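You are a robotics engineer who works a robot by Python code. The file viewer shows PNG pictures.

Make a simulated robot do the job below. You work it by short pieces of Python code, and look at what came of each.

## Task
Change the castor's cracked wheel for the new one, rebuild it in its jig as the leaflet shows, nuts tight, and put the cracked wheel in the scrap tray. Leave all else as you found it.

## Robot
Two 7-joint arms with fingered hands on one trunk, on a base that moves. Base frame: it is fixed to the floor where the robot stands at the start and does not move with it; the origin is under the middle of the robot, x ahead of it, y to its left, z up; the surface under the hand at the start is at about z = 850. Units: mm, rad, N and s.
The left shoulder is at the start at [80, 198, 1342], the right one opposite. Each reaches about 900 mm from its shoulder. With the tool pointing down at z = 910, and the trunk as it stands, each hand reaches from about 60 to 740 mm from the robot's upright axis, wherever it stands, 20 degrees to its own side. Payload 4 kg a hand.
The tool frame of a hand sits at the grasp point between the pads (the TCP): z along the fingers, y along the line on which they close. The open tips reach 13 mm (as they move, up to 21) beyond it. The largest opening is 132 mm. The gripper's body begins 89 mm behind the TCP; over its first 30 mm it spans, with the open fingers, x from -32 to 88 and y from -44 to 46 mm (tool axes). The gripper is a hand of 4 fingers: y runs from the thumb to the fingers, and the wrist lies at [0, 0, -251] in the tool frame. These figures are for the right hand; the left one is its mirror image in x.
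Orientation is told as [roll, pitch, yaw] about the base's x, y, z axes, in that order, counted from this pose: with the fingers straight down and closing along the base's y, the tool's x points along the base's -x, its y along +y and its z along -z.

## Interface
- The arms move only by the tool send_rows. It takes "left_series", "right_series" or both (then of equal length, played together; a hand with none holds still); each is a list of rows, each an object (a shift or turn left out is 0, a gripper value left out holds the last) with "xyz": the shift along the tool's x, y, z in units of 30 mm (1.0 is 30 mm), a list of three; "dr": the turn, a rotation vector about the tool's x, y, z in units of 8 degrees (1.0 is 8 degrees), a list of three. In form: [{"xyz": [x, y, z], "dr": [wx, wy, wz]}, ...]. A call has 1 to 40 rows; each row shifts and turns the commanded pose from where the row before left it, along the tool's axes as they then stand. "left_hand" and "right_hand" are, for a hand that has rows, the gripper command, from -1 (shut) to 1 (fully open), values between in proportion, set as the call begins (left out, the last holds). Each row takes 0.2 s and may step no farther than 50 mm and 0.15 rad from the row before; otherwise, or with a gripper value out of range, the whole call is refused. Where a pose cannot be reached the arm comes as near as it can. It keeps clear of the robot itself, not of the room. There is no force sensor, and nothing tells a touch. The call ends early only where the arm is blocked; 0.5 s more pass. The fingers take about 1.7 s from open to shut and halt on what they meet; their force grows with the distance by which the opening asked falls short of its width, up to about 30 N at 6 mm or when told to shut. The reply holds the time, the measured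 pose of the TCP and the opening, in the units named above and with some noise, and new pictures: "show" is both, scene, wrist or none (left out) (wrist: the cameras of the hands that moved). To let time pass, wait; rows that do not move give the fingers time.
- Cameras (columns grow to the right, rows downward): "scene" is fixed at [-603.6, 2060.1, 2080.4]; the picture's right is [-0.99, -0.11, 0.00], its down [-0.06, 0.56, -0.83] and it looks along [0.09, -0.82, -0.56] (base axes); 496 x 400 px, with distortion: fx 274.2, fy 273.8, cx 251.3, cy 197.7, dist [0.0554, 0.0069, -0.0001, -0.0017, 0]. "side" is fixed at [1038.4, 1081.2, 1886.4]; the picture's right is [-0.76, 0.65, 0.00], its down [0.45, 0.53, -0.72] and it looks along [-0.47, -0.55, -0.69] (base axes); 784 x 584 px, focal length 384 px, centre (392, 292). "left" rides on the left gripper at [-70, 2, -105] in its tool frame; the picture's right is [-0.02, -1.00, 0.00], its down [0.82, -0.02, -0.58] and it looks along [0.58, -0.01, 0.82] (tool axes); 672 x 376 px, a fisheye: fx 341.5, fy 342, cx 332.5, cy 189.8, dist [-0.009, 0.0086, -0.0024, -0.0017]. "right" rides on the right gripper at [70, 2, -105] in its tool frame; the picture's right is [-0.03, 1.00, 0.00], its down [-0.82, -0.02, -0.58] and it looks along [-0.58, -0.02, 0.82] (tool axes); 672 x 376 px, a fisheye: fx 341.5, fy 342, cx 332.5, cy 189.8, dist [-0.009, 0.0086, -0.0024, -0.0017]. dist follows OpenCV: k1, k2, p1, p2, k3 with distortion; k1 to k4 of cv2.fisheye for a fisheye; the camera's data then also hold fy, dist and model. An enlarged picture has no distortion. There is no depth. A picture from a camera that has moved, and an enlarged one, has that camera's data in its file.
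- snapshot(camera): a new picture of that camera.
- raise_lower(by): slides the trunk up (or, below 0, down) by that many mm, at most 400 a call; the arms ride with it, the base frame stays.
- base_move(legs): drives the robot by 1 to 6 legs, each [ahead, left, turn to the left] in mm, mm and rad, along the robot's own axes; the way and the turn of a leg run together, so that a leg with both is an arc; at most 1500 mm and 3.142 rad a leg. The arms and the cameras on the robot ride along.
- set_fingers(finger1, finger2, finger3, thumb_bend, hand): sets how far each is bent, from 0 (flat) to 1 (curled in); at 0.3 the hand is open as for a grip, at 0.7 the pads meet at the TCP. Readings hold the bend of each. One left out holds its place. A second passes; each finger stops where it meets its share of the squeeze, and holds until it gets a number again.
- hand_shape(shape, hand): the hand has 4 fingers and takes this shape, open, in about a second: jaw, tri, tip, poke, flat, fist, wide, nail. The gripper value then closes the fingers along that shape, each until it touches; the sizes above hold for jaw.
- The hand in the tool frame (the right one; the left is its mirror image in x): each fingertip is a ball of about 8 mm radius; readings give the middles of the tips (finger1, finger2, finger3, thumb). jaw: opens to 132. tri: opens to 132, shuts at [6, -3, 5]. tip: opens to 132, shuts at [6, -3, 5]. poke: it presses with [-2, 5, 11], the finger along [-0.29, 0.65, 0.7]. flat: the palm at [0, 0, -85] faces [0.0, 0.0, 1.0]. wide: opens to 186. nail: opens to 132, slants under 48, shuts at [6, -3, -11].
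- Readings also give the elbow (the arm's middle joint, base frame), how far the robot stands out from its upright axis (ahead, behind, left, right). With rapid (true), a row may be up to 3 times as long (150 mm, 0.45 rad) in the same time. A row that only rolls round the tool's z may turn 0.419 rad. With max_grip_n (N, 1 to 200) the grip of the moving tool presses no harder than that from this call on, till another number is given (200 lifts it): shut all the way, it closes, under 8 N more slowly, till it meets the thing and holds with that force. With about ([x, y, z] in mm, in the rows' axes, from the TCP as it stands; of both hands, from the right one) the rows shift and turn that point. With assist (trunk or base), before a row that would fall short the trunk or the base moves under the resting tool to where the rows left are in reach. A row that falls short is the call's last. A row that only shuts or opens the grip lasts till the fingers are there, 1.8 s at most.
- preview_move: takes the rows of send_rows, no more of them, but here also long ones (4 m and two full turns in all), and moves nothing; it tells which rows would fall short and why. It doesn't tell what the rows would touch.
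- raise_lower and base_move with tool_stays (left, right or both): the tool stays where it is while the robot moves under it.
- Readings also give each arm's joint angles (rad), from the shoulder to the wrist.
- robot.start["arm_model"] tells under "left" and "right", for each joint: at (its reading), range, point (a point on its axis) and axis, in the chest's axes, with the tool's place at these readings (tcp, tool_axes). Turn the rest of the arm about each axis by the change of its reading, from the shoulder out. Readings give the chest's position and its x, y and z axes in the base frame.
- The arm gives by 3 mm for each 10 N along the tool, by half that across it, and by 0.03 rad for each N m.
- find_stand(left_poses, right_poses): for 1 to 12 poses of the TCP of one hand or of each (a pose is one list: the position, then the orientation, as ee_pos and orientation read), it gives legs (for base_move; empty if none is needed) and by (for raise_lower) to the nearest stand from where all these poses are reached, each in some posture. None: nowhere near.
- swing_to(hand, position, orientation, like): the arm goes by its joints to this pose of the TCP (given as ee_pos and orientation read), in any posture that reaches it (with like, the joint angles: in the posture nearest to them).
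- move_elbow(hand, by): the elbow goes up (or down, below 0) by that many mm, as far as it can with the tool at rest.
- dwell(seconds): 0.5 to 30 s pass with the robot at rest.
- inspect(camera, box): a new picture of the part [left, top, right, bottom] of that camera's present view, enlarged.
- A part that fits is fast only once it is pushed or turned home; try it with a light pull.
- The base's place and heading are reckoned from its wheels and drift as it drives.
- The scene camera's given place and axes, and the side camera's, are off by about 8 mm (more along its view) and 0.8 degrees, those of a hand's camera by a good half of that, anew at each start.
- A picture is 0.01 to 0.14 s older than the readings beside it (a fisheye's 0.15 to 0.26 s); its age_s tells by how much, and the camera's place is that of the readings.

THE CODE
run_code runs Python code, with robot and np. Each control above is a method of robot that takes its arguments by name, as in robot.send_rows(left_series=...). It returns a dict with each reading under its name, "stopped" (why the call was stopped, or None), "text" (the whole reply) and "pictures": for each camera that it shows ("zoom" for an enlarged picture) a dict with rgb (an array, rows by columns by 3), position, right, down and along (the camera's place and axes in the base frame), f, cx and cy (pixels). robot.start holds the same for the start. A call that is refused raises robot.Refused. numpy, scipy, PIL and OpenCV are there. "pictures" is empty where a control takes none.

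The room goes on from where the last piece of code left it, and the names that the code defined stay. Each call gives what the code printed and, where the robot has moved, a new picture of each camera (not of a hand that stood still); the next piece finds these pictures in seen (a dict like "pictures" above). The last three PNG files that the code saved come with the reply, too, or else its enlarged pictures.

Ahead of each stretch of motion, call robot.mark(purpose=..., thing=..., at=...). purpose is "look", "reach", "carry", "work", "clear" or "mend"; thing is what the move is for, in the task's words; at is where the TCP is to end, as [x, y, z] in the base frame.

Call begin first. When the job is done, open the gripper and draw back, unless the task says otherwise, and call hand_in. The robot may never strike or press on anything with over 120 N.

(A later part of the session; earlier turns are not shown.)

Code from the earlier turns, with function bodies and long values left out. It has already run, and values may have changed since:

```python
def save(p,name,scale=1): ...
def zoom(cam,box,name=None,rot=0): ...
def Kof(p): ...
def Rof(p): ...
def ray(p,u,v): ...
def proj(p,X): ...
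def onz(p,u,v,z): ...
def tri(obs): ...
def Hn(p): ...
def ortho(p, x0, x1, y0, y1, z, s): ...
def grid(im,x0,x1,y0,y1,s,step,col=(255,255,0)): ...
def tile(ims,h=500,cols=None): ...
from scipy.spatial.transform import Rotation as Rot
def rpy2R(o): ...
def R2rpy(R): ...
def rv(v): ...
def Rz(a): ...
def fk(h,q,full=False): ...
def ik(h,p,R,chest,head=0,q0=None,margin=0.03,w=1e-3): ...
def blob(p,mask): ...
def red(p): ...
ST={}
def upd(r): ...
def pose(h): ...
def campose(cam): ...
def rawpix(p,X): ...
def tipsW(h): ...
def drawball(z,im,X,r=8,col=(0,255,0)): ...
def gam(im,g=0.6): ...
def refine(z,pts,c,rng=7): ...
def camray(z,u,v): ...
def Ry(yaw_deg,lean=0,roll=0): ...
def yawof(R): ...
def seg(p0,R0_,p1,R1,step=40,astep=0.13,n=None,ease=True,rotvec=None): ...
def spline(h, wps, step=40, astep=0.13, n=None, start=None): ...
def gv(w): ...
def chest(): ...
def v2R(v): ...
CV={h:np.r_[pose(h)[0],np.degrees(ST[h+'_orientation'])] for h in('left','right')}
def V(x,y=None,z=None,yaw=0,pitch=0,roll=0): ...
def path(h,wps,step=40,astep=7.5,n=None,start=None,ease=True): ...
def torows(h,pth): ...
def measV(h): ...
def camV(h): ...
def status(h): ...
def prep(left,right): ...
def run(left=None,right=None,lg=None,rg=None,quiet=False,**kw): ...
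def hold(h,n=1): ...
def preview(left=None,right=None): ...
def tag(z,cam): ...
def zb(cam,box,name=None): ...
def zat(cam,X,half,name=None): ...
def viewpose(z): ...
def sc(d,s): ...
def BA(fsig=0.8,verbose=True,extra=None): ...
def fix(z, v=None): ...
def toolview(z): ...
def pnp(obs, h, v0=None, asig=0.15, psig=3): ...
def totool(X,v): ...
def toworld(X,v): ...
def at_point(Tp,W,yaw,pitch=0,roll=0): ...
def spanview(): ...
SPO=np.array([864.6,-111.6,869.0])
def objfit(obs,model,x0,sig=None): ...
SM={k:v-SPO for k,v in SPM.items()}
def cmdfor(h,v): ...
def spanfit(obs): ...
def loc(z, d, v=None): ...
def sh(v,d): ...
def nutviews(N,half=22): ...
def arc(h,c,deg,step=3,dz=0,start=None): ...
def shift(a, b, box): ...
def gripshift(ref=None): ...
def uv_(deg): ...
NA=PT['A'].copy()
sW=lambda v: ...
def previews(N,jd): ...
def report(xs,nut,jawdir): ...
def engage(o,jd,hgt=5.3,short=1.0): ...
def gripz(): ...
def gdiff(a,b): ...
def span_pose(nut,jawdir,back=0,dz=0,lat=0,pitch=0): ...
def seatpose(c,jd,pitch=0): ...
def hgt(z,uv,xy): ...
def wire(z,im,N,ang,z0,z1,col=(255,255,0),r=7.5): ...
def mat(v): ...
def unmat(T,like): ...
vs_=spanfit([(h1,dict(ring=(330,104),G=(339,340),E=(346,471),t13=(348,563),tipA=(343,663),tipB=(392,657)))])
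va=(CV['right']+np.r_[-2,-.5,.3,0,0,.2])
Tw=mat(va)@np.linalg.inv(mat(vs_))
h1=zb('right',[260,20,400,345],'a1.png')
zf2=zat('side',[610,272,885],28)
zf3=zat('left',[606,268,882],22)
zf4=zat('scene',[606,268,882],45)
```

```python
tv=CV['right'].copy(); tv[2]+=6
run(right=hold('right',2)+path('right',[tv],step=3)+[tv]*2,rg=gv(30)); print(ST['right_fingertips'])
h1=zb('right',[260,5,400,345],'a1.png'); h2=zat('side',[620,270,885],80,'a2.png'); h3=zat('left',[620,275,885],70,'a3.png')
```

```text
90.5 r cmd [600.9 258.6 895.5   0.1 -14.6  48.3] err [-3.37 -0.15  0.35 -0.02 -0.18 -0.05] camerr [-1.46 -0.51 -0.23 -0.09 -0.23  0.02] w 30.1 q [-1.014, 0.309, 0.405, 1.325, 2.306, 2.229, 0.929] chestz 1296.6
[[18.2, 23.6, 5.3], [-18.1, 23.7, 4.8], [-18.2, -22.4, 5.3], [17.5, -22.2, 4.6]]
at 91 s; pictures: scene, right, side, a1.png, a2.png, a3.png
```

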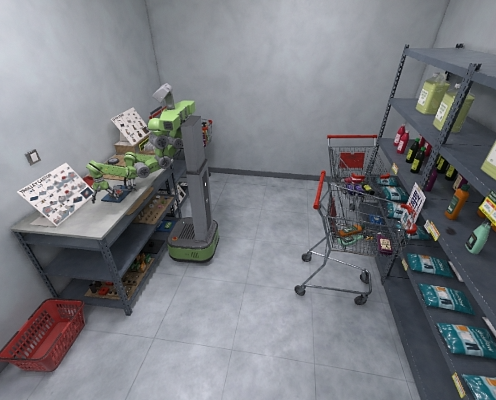

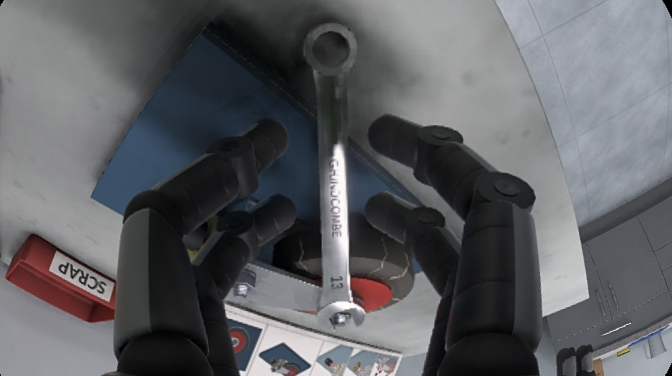

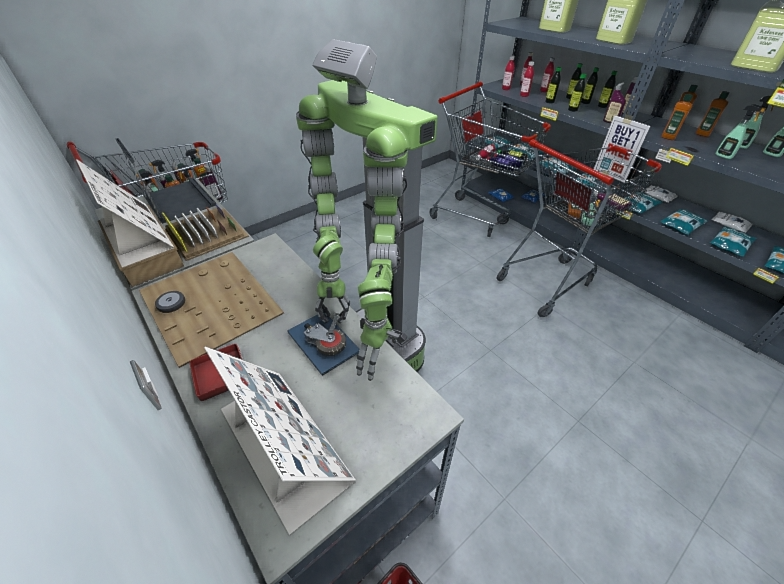

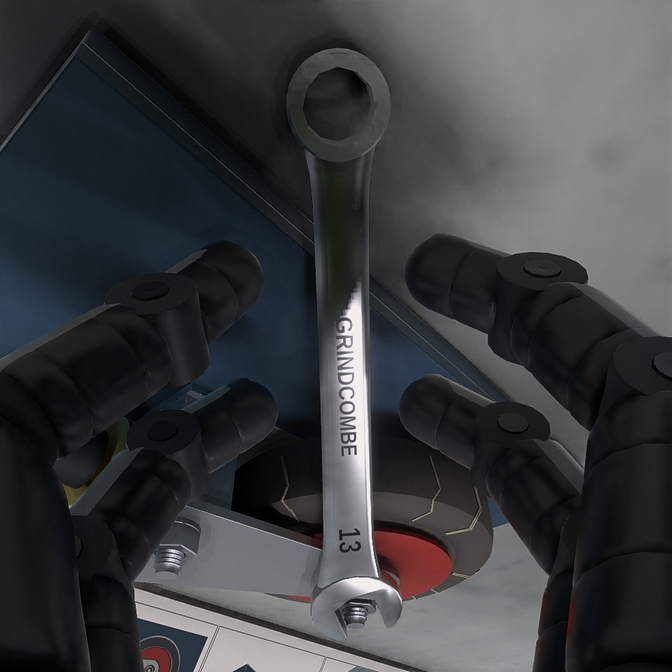

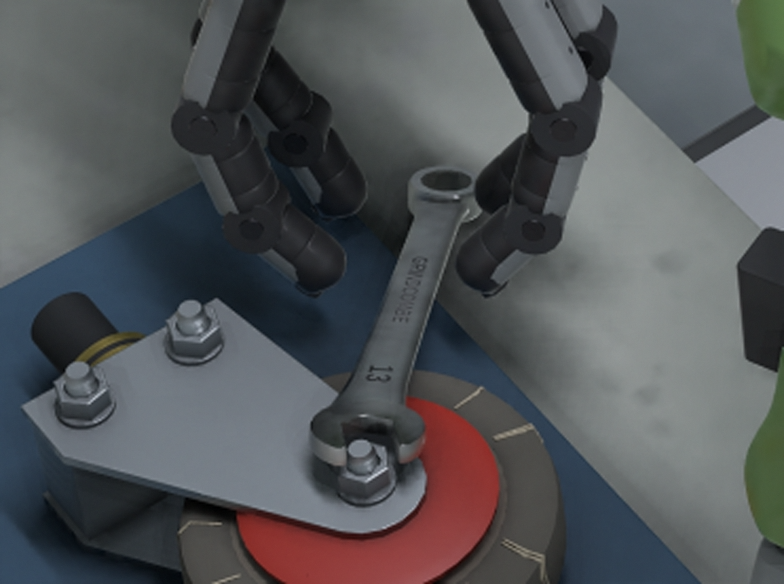

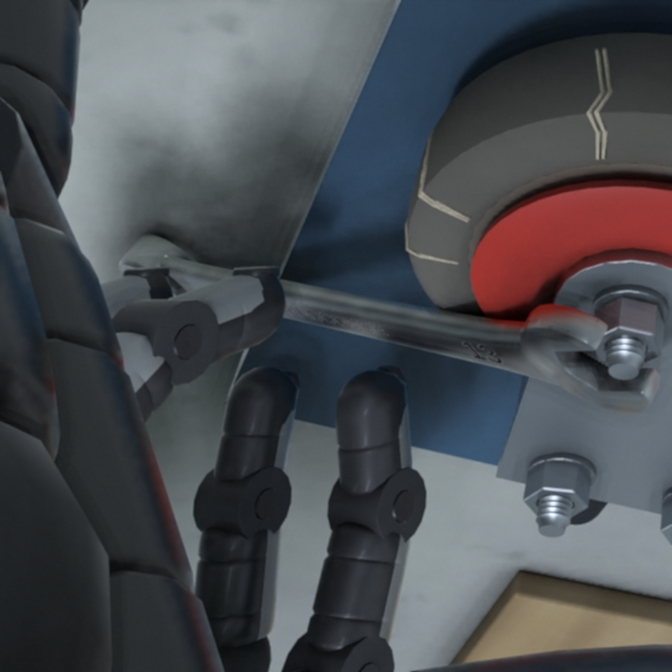

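```python
vs_=spanfit([(h1,dict(ring=(338,104),G=(344,326),E=(349,451),t13=(350,540),tipA=(344,640),tipB=(389,628)))])
zl_=loc(h3,dict(A=(624,371),B=(552,527),pl1=(497,474)));zs_=loc(h2,dict(A=(360,449),B=(190,310),C=(77,372),pl1=(217,298)))
va=(CV['right']+np.r_[-2,-.3,.3,0,-.2,0]); zr=loc(h1,dict(A=(355,621),B=(166,567),j1=(84,42)),va)
xs=objfit([(zr,dict(ring=(338,104),G=(344,326),E=(349,451),t13=(350,540))),(zl_,dict(t13=(482,350))),(zs_,dict(ring=(446,181),G=(420,260),t13=(380,374),E=(399,320)))],SM,[570,228,858,0,-22,49])
Rs=Rot.from_euler('xyz',xs[3:],degrees=True).as_matrix()
Tw=mat(va)@np.linalg.inv(mat(vs_))
for s in (0,30,40,48,66,76,84,100,117,150):
    X=xs[:3]+Rs@[s,0,0];print(s,X.round(1),(Tw@np.r_[SPO+[s,0,0],1])[:3].round(1),'rA',np.linalg.norm((X-NA)[:2]).round(1))
print(np.degrees(Rot.from_matrix(Tw[:3,:3]).as_euler('xyz')))
```

```text
pnp [ 915.81 -115.    885.98    5.73    7.42    0.68] d [ 314.93 -373.65   -9.47    5.6    22.03  -47.61] res 0.405
rear handle top in tool [15.89  1.79 17.34]
front handle top in tool [-19.81   1.82  12.67]
 loc left [-0.9  2.3  1.3] [ 0.14 -0.05  0.07] res 0.31
 loc side [ 0.8 -0.5 -0.7] [0.08 0.1  0.22] res 0.31
 loc right [0.7 0.6 1.5] [ 0.36  0.06 -0.34] res 0.48
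obj [572.03 228.13 861.67 -31.23 -21.85  49.59] res 3.4
0 [572.  228.1 861.7] [570.4 229.  860.4] rA 146.0
30 [590.1 249.3 872.8] [588.9 249.7 871.8] rA 118.2
40 [596.1 256.4 876.6] [595.  256.6 875.6] rA 108.9
48 [600.9 262.1 879.5] [599.9 262.2 878.6] rA 101.4
66 [611.7 274.8 886.2] [611.  274.6 885.4] rA 84.7
76 [617.8 281.8 890. ] [617.2 281.5 889.2] rA 75.5
84 [622.6 287.5 892.9] [622.1 287.1 892.2] rA 68.0
100 [632.2 298.8 898.9] [631.9 298.1 898.3] rA 53.2
117 [642.4 310.8 905.2] [642.4 309.9 904.7] rA 37.4
150 [662.3 334.1 917.5] [662.7 332.7 917.2] rA 6.8
[ -5.5670839  -22.25804736  48.33460458]
at 91 s; pictures: none, as the robot has not moved
```

```python
want=np.array([SPO[0]+64,-111.7,869.0+2.5,vs_[3]*0.5,0,-0.1])
tv=unmat(mat(CV['right'])@np.linalg.inv(mat(vs_))@mat(want),CV['right']); print(tv.round(1),CV['right'].round(1))
m=tv.copy(); m[:3]-=v2R(tv)[:,2]*8
run(right=path('right',[m,tv],step=4,astep=2.5),rg=gv(23)); print(ST['right_fingertips'])
h1=zb('right',[260,0,400,345],'a1.png'); h3=zat('left',[612,272,885],45,'a3.png')
```

```text
[611.  272.9 886.6  -2.7 -22.1  48.2] [600.9 258.6 895.5   0.1 -14.6  48.3]
92.2 r cmd [611.  272.9 886.6  -2.7 -22.1  48.2] err [-2.23 -1.39 -0.4  -0.15  0.01  0.19] camerr [-0.28 -1.73 -0.06 -0.2   0.09  0.32] w 22.9 q [-1.045, 0.286, 0.347, 1.381, 2.347, 2.018, 1.073] chestz 1296.6
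[[18.3, 19.7, 5.6], [-17.2, 19.1, 4.6], [-17.8, -19.5, 5.7], [18.2, -20.4, 5.3]]
at 92 s; pictures: scene, right, side, a1.png, a3.png
```

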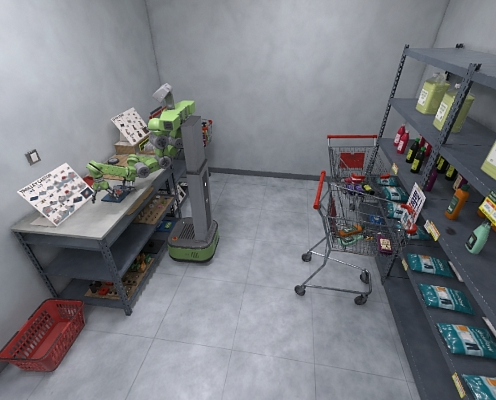

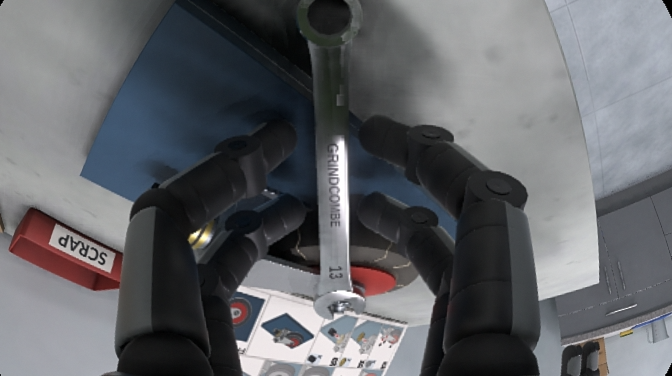

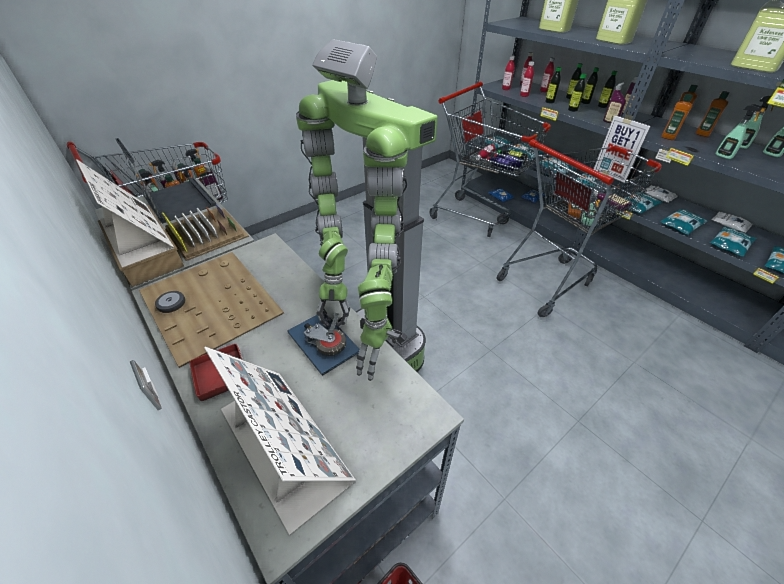

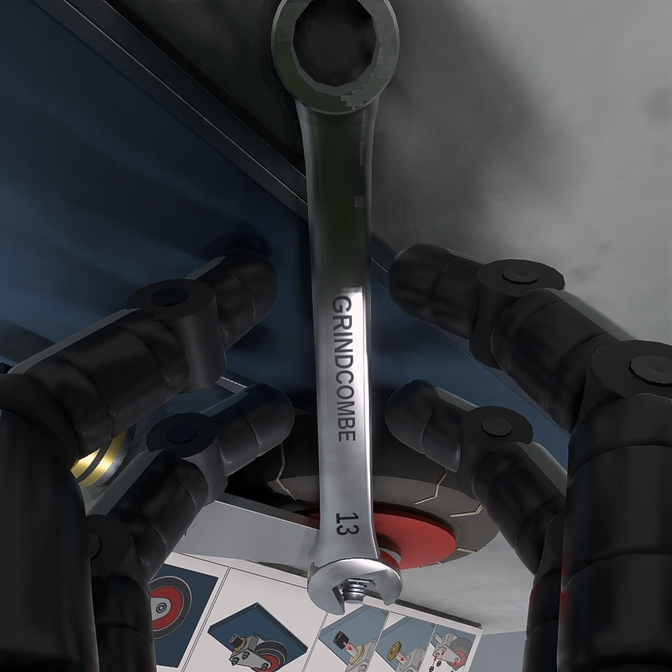

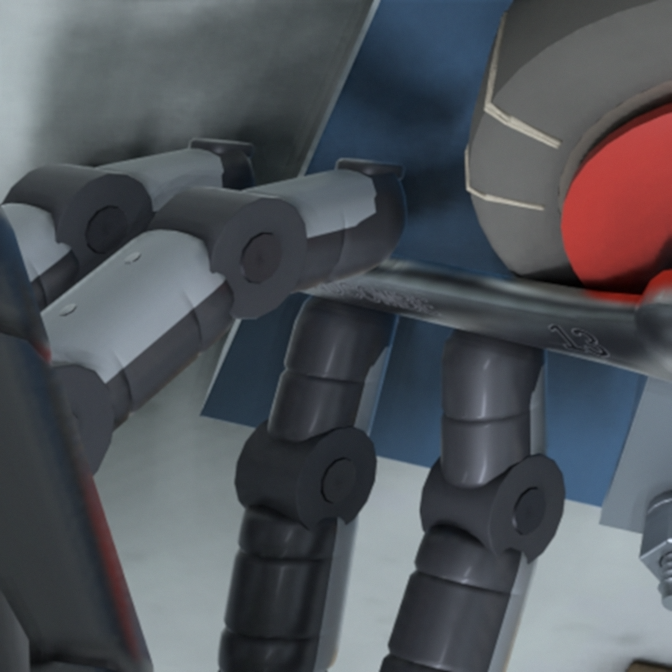

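```python
vs_=spanfit([(h1,dict(ring=(336,39),G=(342,304),E=(347,436),t13=(348,524),tipA=(342,613),tipB=(389,604)))])
run(right=hold('right',1),rg=-1,max_grip_n=20); print(ST['right_fingertips'],ST['right_bend'])
r=upd(robot.dwell(seconds=0.6)); print(ST['right_fingertips'],ST['right_grip_width'])
h1=zb('right',[260,0,400,345],'a1.png'); h3=zat('left',[612,272,885],45,'a3.png')
```

```text
pnp [ 929.36 -113.52  872.01    3.6    -0.      0.07] d [ 318.33 -386.41  -14.59    6.26   22.06  -48.16] res 0.285
rear handle top in tool [18.    1.78  1.02]
front handle top in tool [-18.     1.74   1.02]
93.6 r cmd [611.  272.9 886.6  -2.7 -22.1  48.2] err [-3.93 -1.99  2.5  -0.26 -0.11  0.36] camerr [-2.24 -2.5   2.62 -0.28  0.05  0.4 ] w 0.0 q [-1.047, 0.284, 0.353, 1.386, 2.344, 2.025, 1.068] chestz 1297.1
[[18.5, 9.2, 6.6], [-17.5, 10.8, 5.9], [-17.6, -8.1, 6.1], [17.9, -8.0, 5.2]] [0.68, 0.68, 0.69, 0.7]
[[17.8, 3.4, 4.3], [-18.1, 4.1, 3.3], [-17.9, -1.9, 2.8], [17.6, -2.0, 2.8]] 0.0
at 94 s; pictures: scene, right, side, a1.png, a3.png
```

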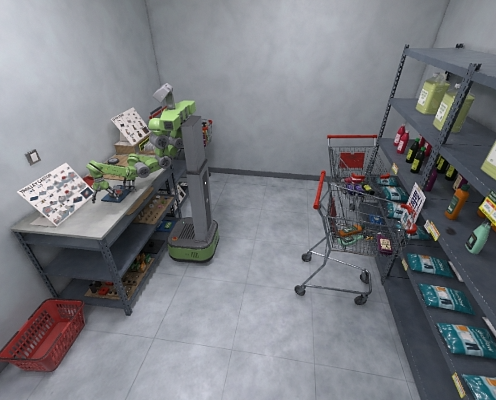

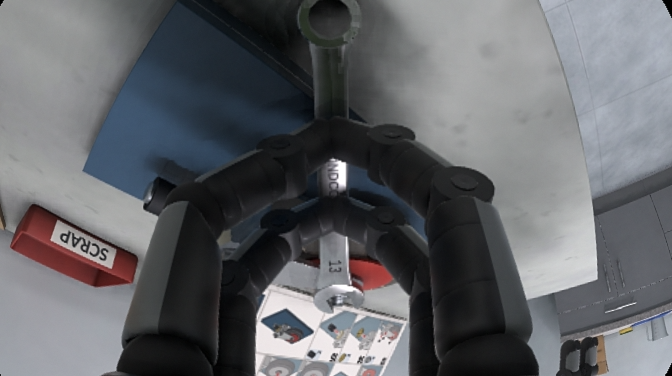

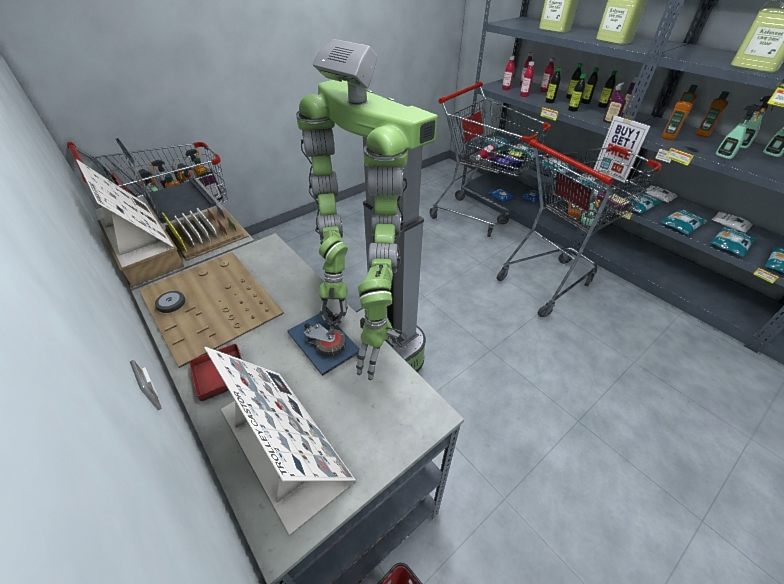

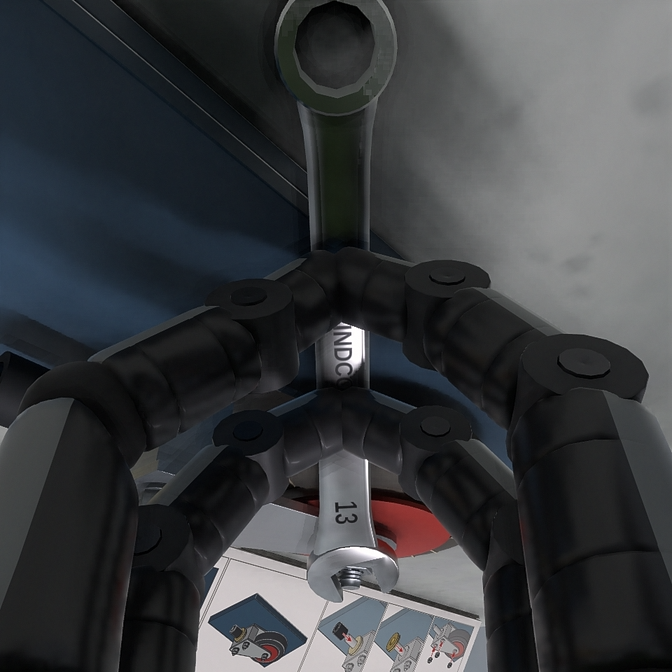

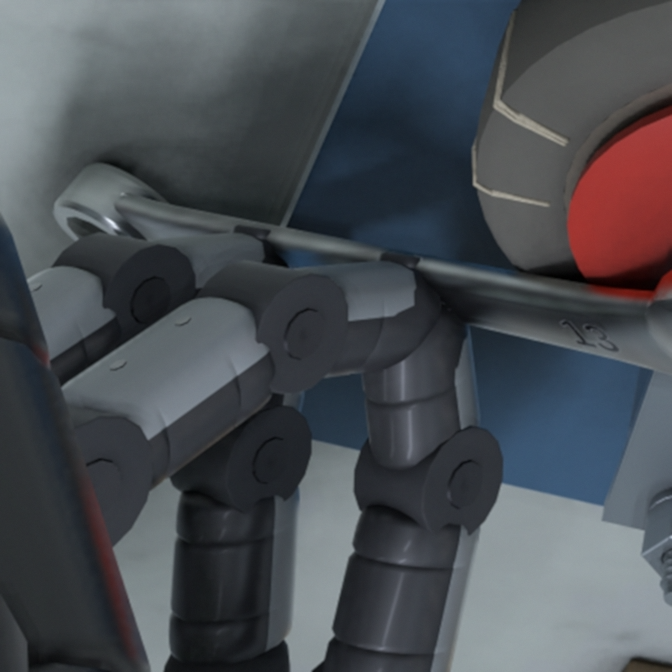

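```python
vs_=spanfit([(h1,dict(ring=(335,44),t13=(346,512),tipA=(339,601),tipB=(386,592)))])
run(right=hold('right',4),rg=gv(24)); print(ST['right_fingertips'])
h1=zb('right',[260,0,400,345],'a1.png'); h3=zat('left',[612,272,885],45,'a3.png')
```

```text
pnp [ 928.14 -113.41  877.25    3.56   -0.05    0.28] d [ 317.11 -386.3    -9.36    6.21   22.02  -47.95] res 0.375
rear handle top in tool [18.    1.42  6.23]
front handle top in tool [-18.     1.24   6.25]
95.7 r cmd [611.  272.9 886.6  -2.7 -22.1  48.2] err [-2.83 -1.49  0.1  -0.26 -0.16  0.47] camerr [-0.26 -0.41  1.71 -0.29 -0.11  0.29] w 22.9 q [-1.045, 0.286, 0.347, 1.382, 2.349, 2.012, 1.077] chestz 1297.2
[[18.8, 20.9, 6.7], [-17.5, 20.2, 4.7], [-18.7, -20.2, 6.2], [18.7, -19.9, 5.6]]
at 96 s; pictures: scene, right, side, a1.png, a3.png
```

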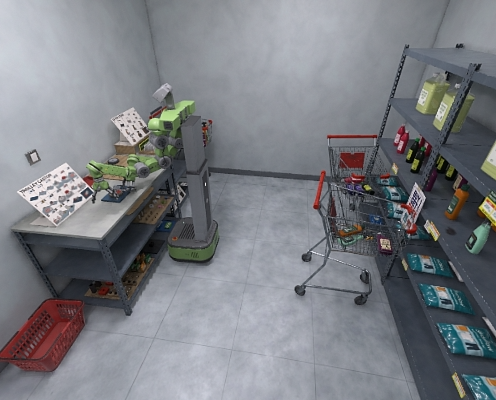

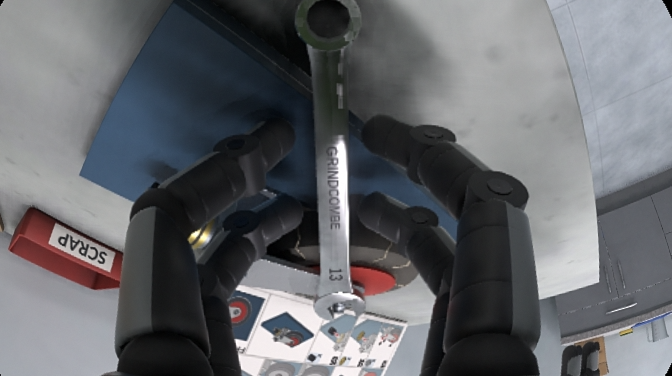

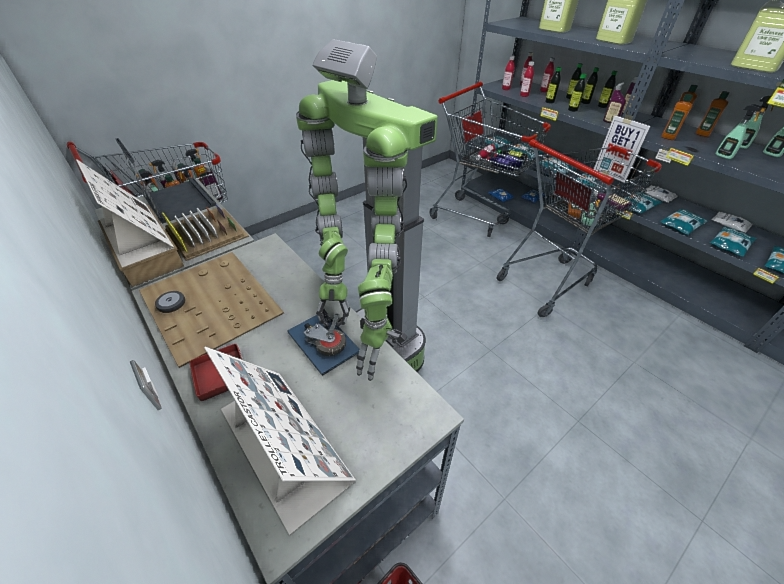

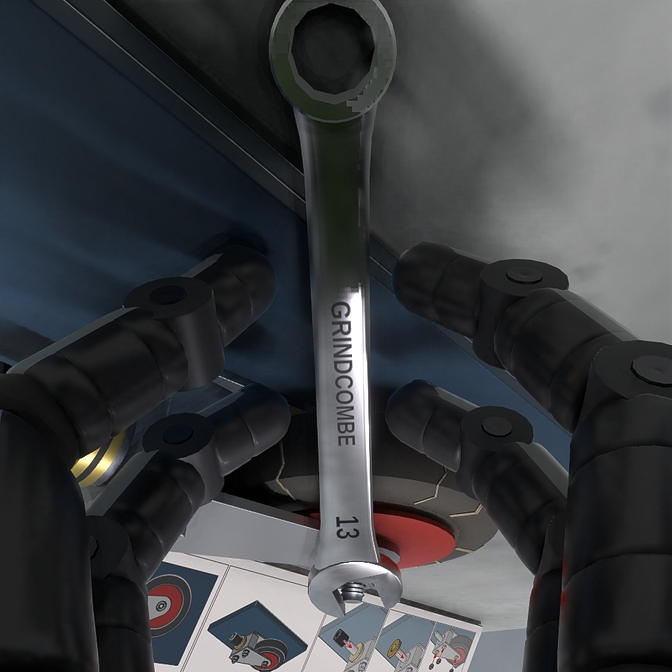

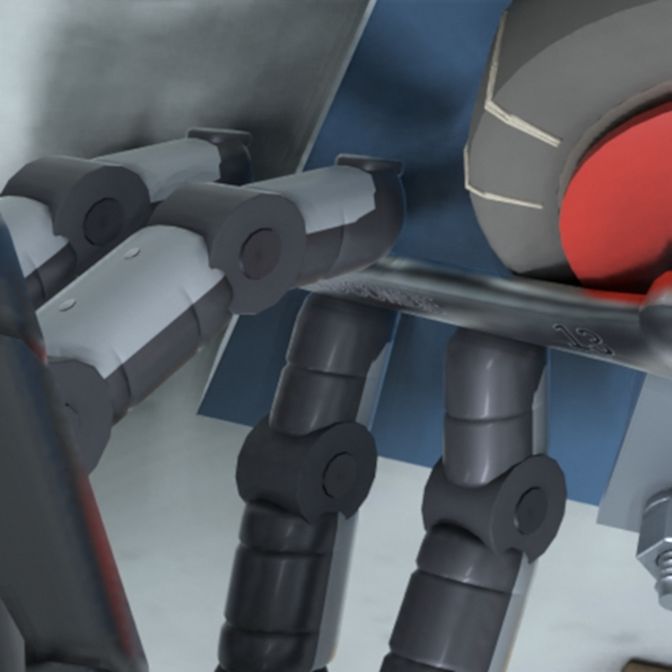

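```python
vs_=spanfit([(h1,dict(ring=(333,47),G=(341,310),E=(347,440),t13=(348,527),tipA=(342,616),tipB=(390,607)))])
tv=CV['right'].copy(); tv[:3]+=v2R(tv)@[0,1.3,0.5]
run(right=[tv]); 
run(right=hold('right',1),rg=-1,max_grip_n=6); print(ST['right_fingertips'],ST['right_bend'])
r=upd(robot.dwell(seconds=0.6)); print(ST['right_fingertips'],status('right'))
h1=zb('right',[260,0,400,345],'a1.png'); h3=zat('left',[612,272,885],45,'a3.png')
```

```text
pnp [ 928.24 -113.28  871.7     3.18   -0.02   -0.15] d [ 317.21 -386.17  -14.9     5.84   22.05  -48.38] res 0.345
rear handle top in tool [18.    1.5   0.68]
front handle top in tool [-18.     1.59   0.7 ]
96.8 r cmd [610.2 273.9 886.1  -2.7 -22.1  48.2] err [-2.52 -1.7   0.42 -0.26 -0.16  0.47] camerr [-2.25 -1.48  0.55 -0.23 -0.13  0.32] w 23.6 q [-1.049, 0.286, 0.346, 1.382, 2.347, 2.011, 1.08] chestz 1297.2
98.1 r cmd [610.2 273.9 886.1  -2.7 -22.1  48.2] err [-3.82 -1.3   1.92 -0.21 -0.22  0.3 ] camerr [-2.34 -2.13  3.03 -0.11 -0.23  0.18] w 3.3 q [-1.049, 0.286, 0.347, 1.384, 2.347, 2.014, 1.08] chestz 1297.3
[[17.9, 8.6, 6.5], [-18.2, 8.8, 5.2], [-18.2, -9.9, 4.9], [18.5, -8.8, 5.2]] [0.69, 0.7, 0.69, 0.69]
[[17.6, 6.0, 4.4], [-17.7, 7.2, 3.8], [-18.1, -7.9, 5.0], [17.9, -7.1, 3.6]] r cmd [610.2 273.9 886.1  -2.7 -22.1  48.2] err [-3.42 -2.1   4.92 -0.03 -0.22  0.07] camerr [-2.6  -1.36  4.95 -0.01 -0.41  0.  ] w 1.8 q [-1.049, 0.286, 0.351, 1.386, 2.346, 2.019, 1.079] chestz 1296.2
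at 99 s; pictures: scene, right, side, a1.png, a3.png
```

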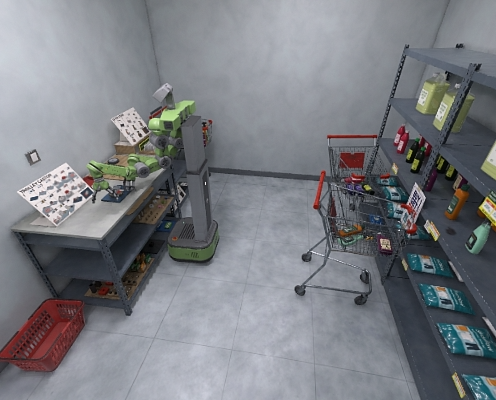

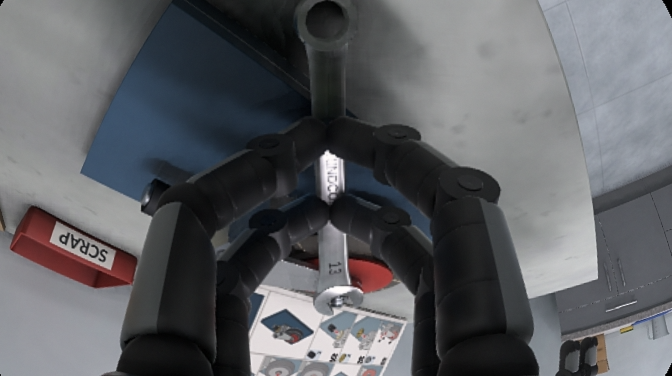

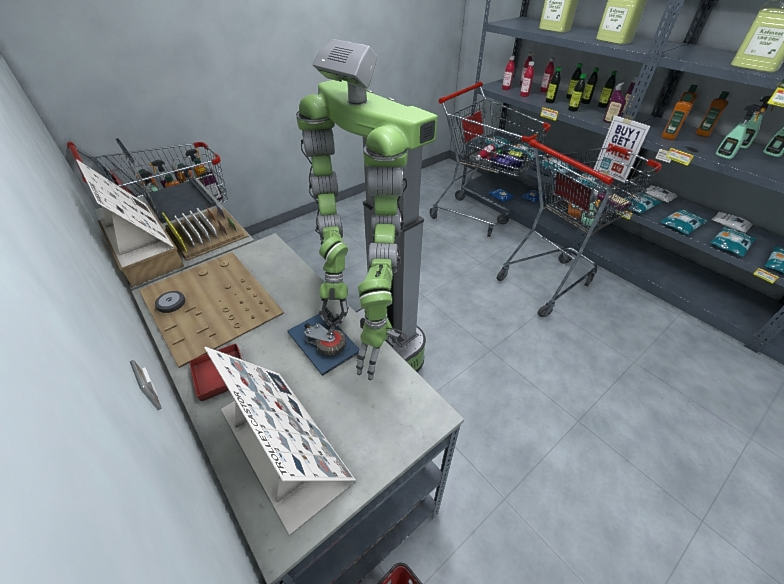

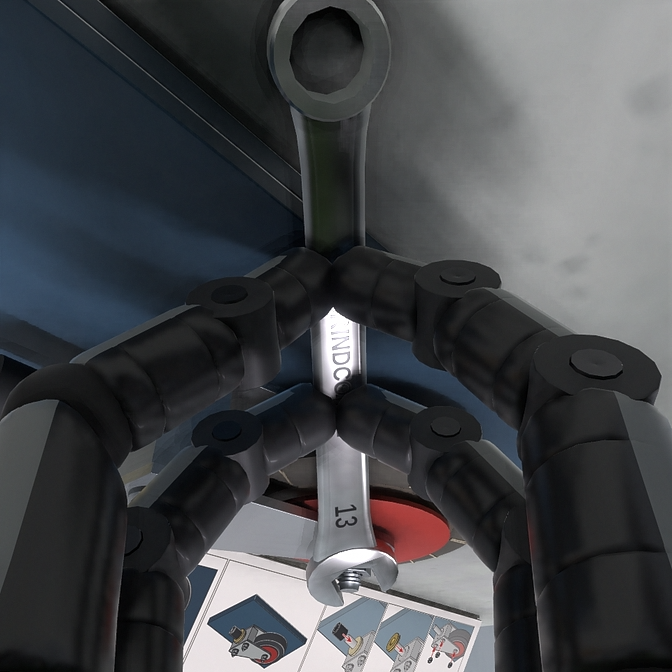

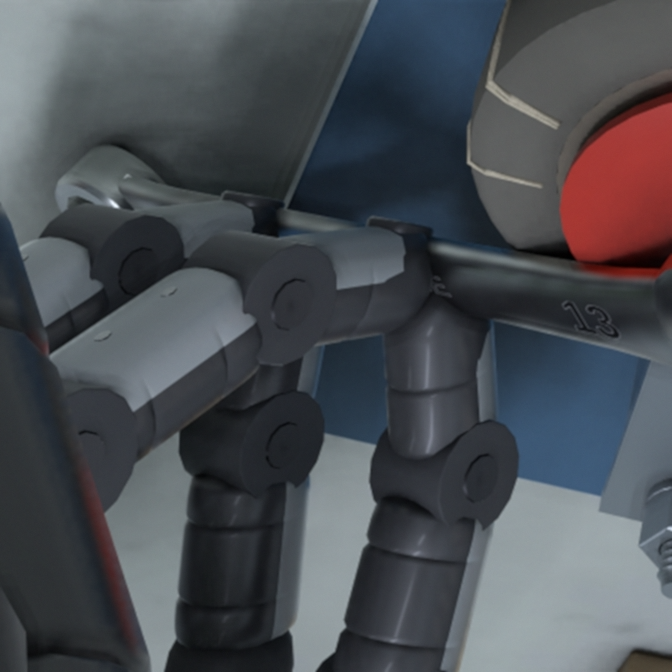

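```python
run(right=hold('right',4),rg=gv(22)); print(ST['right_fingertips'])
def gz(): return zb('right',[280,95,385,290])
base=gz(); ims=[base]
for w_ in (13,9):
    run(right=hold('right',3),rg=gv(w_),max_grip_n=10); k=gz(); ims.append(k); print(w_,ST['right_fingertips'],ST['right_bend'],'text',shift(base,k,(310,150,365,260)),'13',shift(base,k,(320,570,380,650)))
save(np.hstack([gam(k['rgb']) for k in ims])[:, :],'a1.png',0.95)
h3=zat('left',[612,272,885],30,'a3.png')
```

```text
100.8 r cmd [610.2 273.9 886.1  -2.7 -22.1  48.2] err [-2.62 -0.5   0.32 -0.21  0.01  0.36] camerr [-2.13 -0.37  0.89 -0.27 -0.09  0.4 ] w 21.4 q [-1.051, 0.288, 0.346, 1.381, 2.347, 2.012, 1.08] chestz 1297.2
[[18.0, 19.5, 4.9], [-17.4, 18.8, 5.1], [-18.2, -19.5, 4.9], [19.3, -18.8, 5.2]]
102.5 r cmd [610.2 273.9 886.1  -2.7 -22.1  48.2] err [-3.42 -0.3   3.12 -0.21 -0.56  0.42] camerr [-2.96 -0.99  2.57 -0.19 -0.47  0.34] w 11.4 q [-1.049, 0.284, 0.347, 1.386, 2.349, 2.011, 1.08] chestz 1297.1
13 [[18.3, 9.8, 4.9], [-17.5, 10.4, 4.6], [-17.5, -6.4, 1.1], [17.9, -12.1, 4.3]] [0.69, 0.69, 0.72, 0.67] text [ 7.91 -6.83  0.57] 13 [  1.54 -12.85   0.92]
103.6 r cmd [610.2 273.9 886.1  -2.7 -22.1  48.2] err [-3.82 -2.1   3.52 -0.26 -0.39  0.36] camerr [-3.72 -1.4   2.9  -0.26 -0.48  0.32] w 7.5 q [-1.051, 0.284, 0.349, 1.386, 2.347, 2.014, 1.079] chestz 1297.1
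9 [[18.3, 9.8, 4.9], [-17.5, 10.4, 4.6], [-17.4, -5.5, 2.0], [18.4, -10.8, 4.2]] [0.69, 0.69, 0.72, 0.68] text [ 9.76 -5.94  0.63] 13 [  2.9  -11.52   0.92]
at 104 s; pictures: scene, right, side, a1.png, a3.png
```

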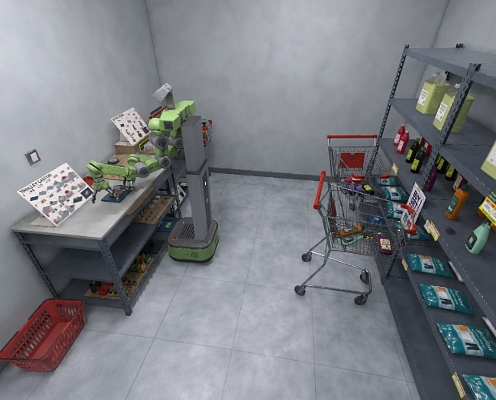

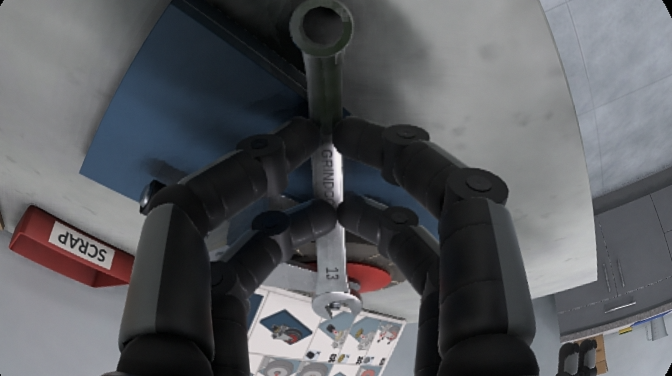

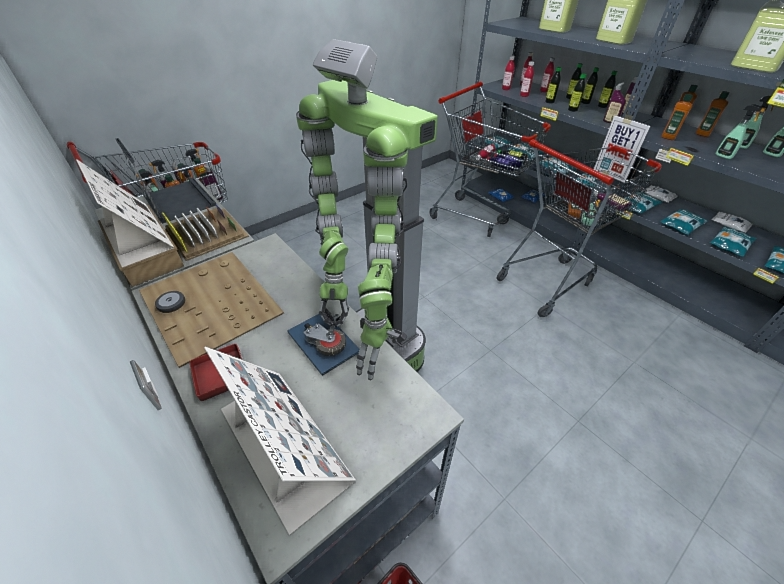

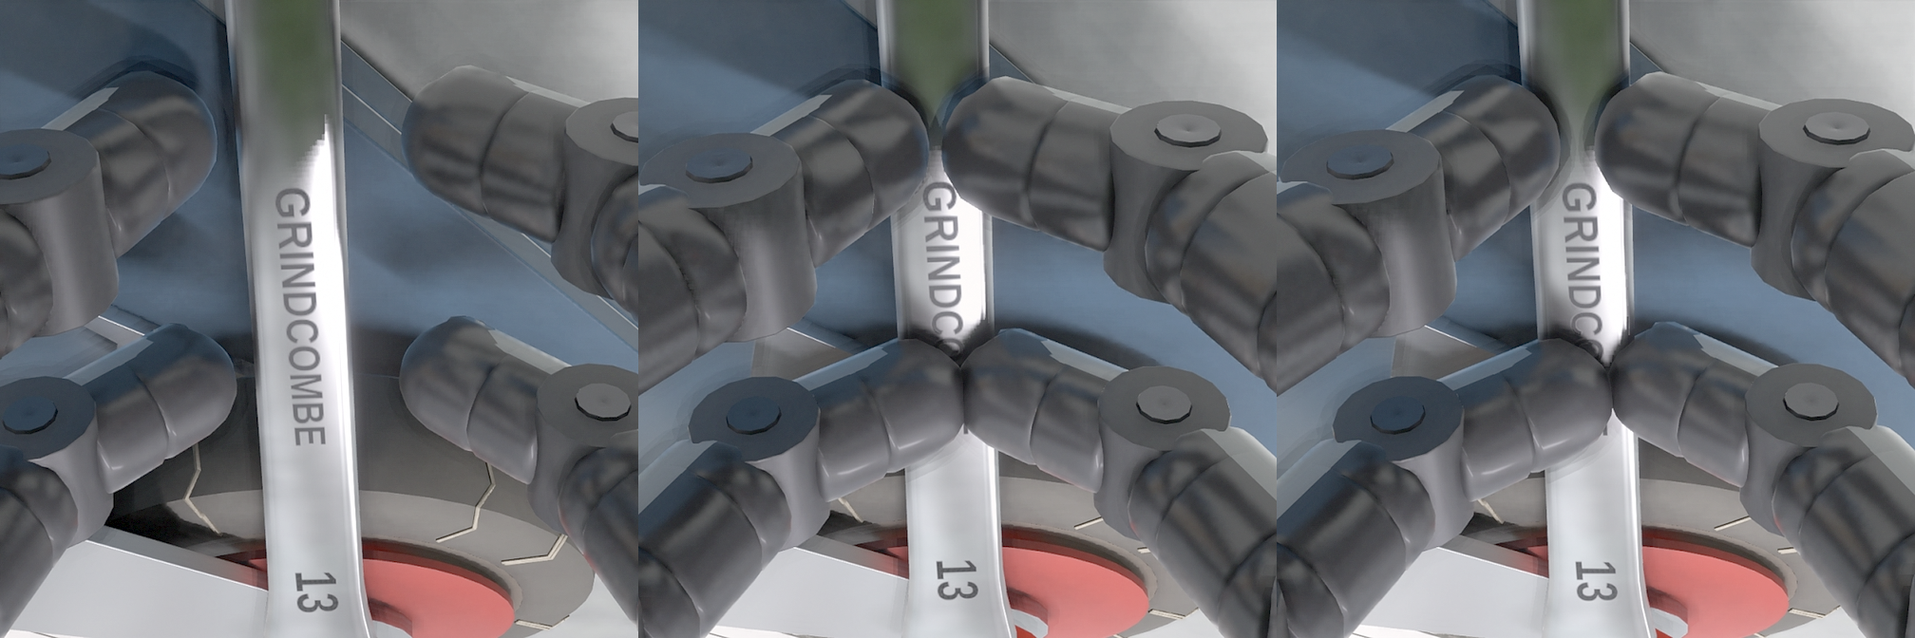

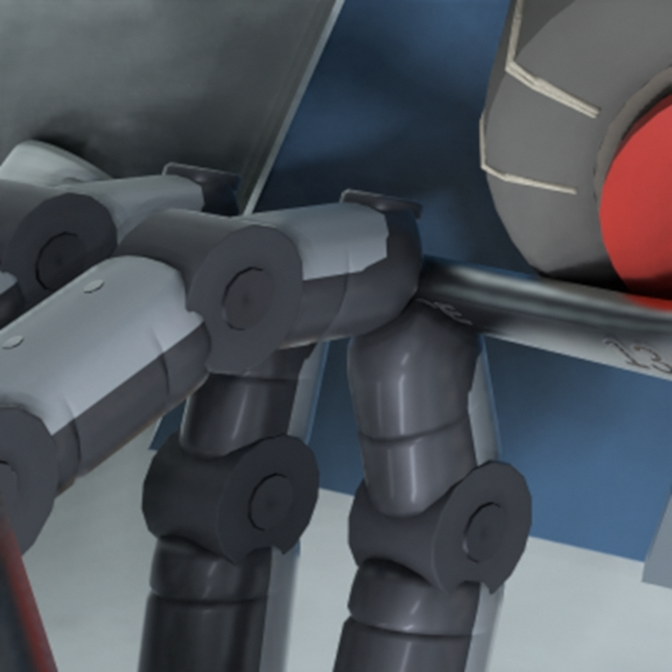

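```python
run(right=hold('right',3),rg=gv(23)); 
tv=CV['right'].copy(); m=tv.copy(); m[:3]+=v2R(tv)@[-8,-0.5,1]; tv[:3]+=v2R(tv)@[-8,-0.8,5]
run(right=path('right',[m,tv],step=3)); print(ST['right_fingertips'])
h1=zb('right',[260,0,400,345],'a1.png'); h3=zat('left',[612,272,885],45,'a3.png'); h2=zat('side',[615,275,885],55,'a2.png')
```

```text
105.5 r cmd [610.2 273.9 886.1  -2.7 -22.1  48.2] err [-3.62 -1.6   0.22 -0.21 -0.05  0.3 ] camerr [-1.37 -2.49  0.93 -0.34 -0.05  0.4 ] w 23.2 q [-1.049, 0.288, 0.346, 1.381, 2.347, 2.012, 1.08] chestz 1296.3
107.2 r cmd [617.2 280.1 884.5  -2.7 -22.1  48.2] err [-2.27  0.47  3.51 -0.32 -0.22  0.36] camerr [-0.85  0.32  2.85 -0.46 -0.28  0.38] w 23.2 q [-1.045, 0.326, 0.328, 1.344, 2.361, 1.984, 1.091] chestz 1296.4
[[17.5, 20.2, 5.1], [-17.9, 19.3, 5.2], [-18.5, -19.8, 5.4], [18.5, -20.2, 5.0]]
at 108 s; pictures: scene, right, side, a1.png, a3.png, a2.png
```

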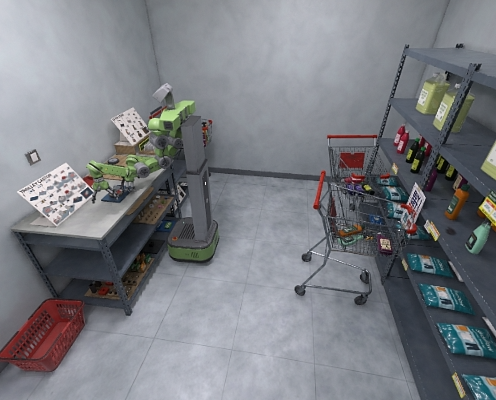

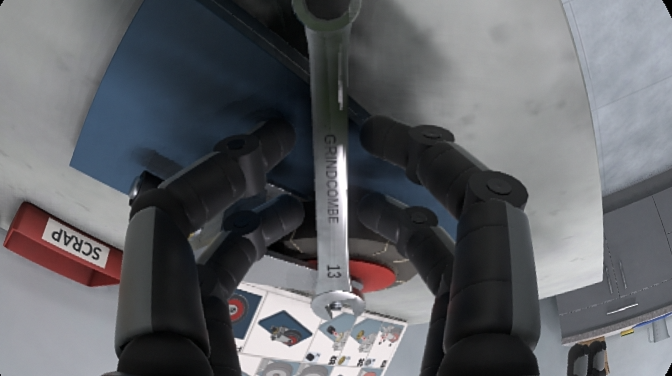

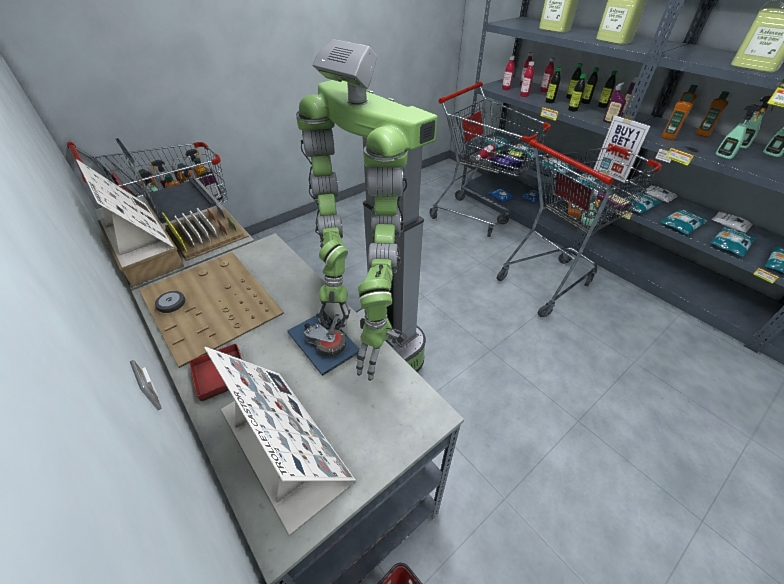

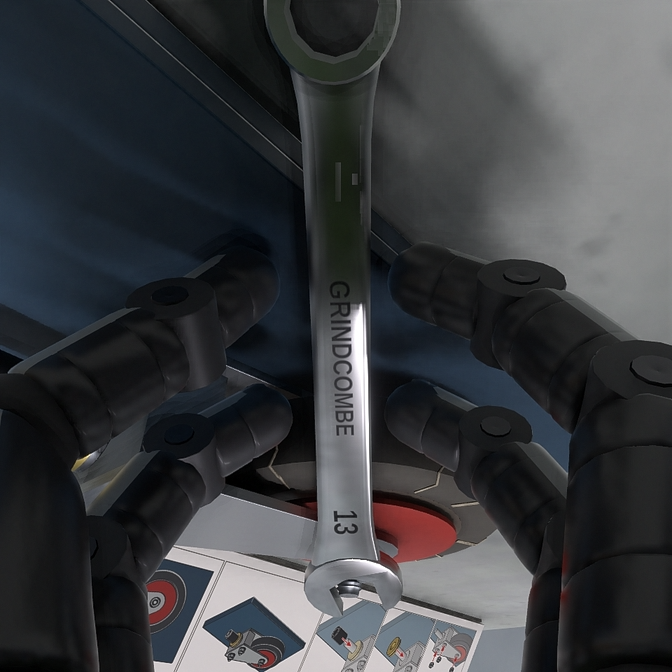

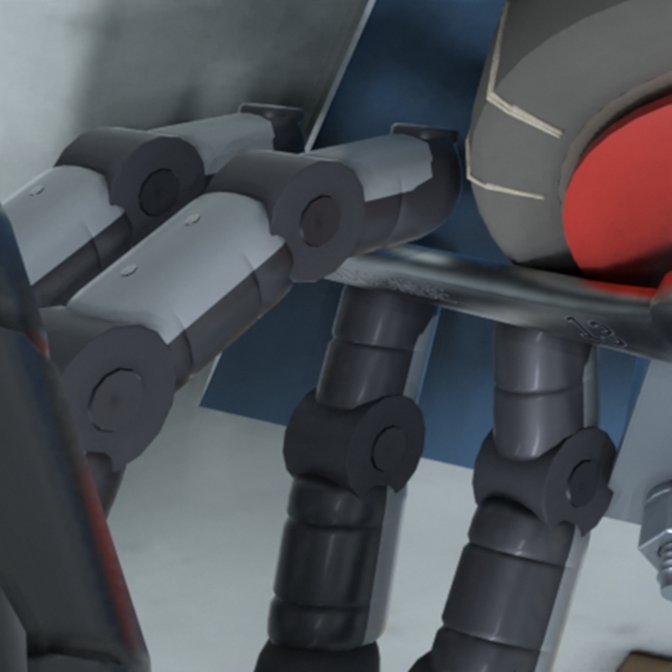

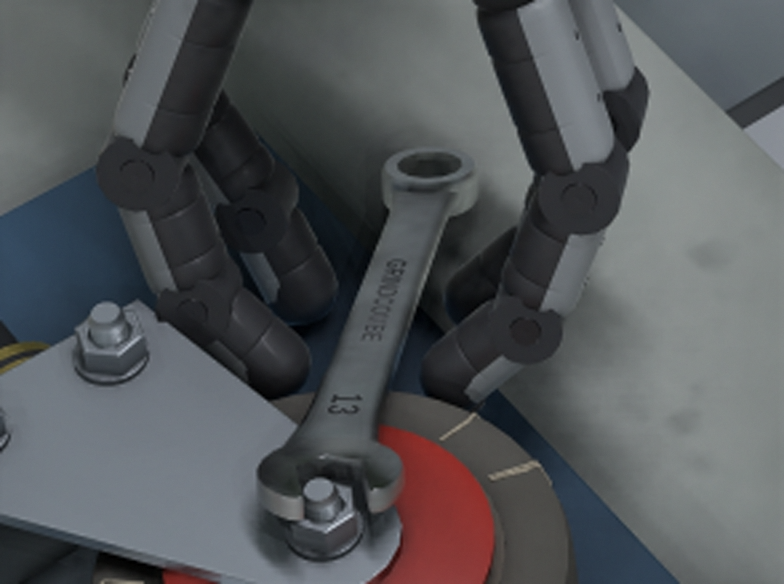

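```python
vs_=spanfit([(h1,dict(G=(339,290),E=(345,432),t13=(346,522),tipA=(339,615),tipB=(388,606),ring=(332,4)))])
base=gz(); ims=[base]
run(right=hold('right',4),rg=gv(10),max_grip_n=12); k=gz(); ims.append(k); print(ST['right_fingertips'],ST['right_bend'],'13',shift(base,k,(320,560,380,640)))
save(np.hstack([gam(k['rgb']) for k in ims]),'a1.png')
h3=zat('left',[612,272,885],45,'a3.png'); h1=zb('right',[260,0,400,345],'a2.png')
```

```text
pnp [ 934.46 -112.8   868.25    3.14    0.07    0.19] d [ 317.29 -392.93  -16.25    5.8    22.14  -48.04] res 0.39
rear handle top in tool [18.    1.32 -2.76]
front handle top in tool [-18.     1.2   -2.81]
109.5 r cmd [617.2 280.1 884.5  -2.7 -22.1  48.2] err [-2.67  0.57  2.01 -0.09 -0.16  0.25] camerr [-1.7   1.19  2.96 -0.27 -0.24  0.35] w 9.9 q [-1.044, 0.326, 0.328, 1.342, 2.367, 1.984, 1.093] chestz 1296.3
[[19.4, 14.6, 5.8], [-17.6, 13.1, 5.3], [-18.5, -13.3, 4.9], [19.4, -10.9, 4.2]] [0.66, 0.67, 0.67, 0.67] 13 [23.59  6.26  0.09]
at 111 s; pictures: scene, right, side, a1.png, a3.png, a2.png
```

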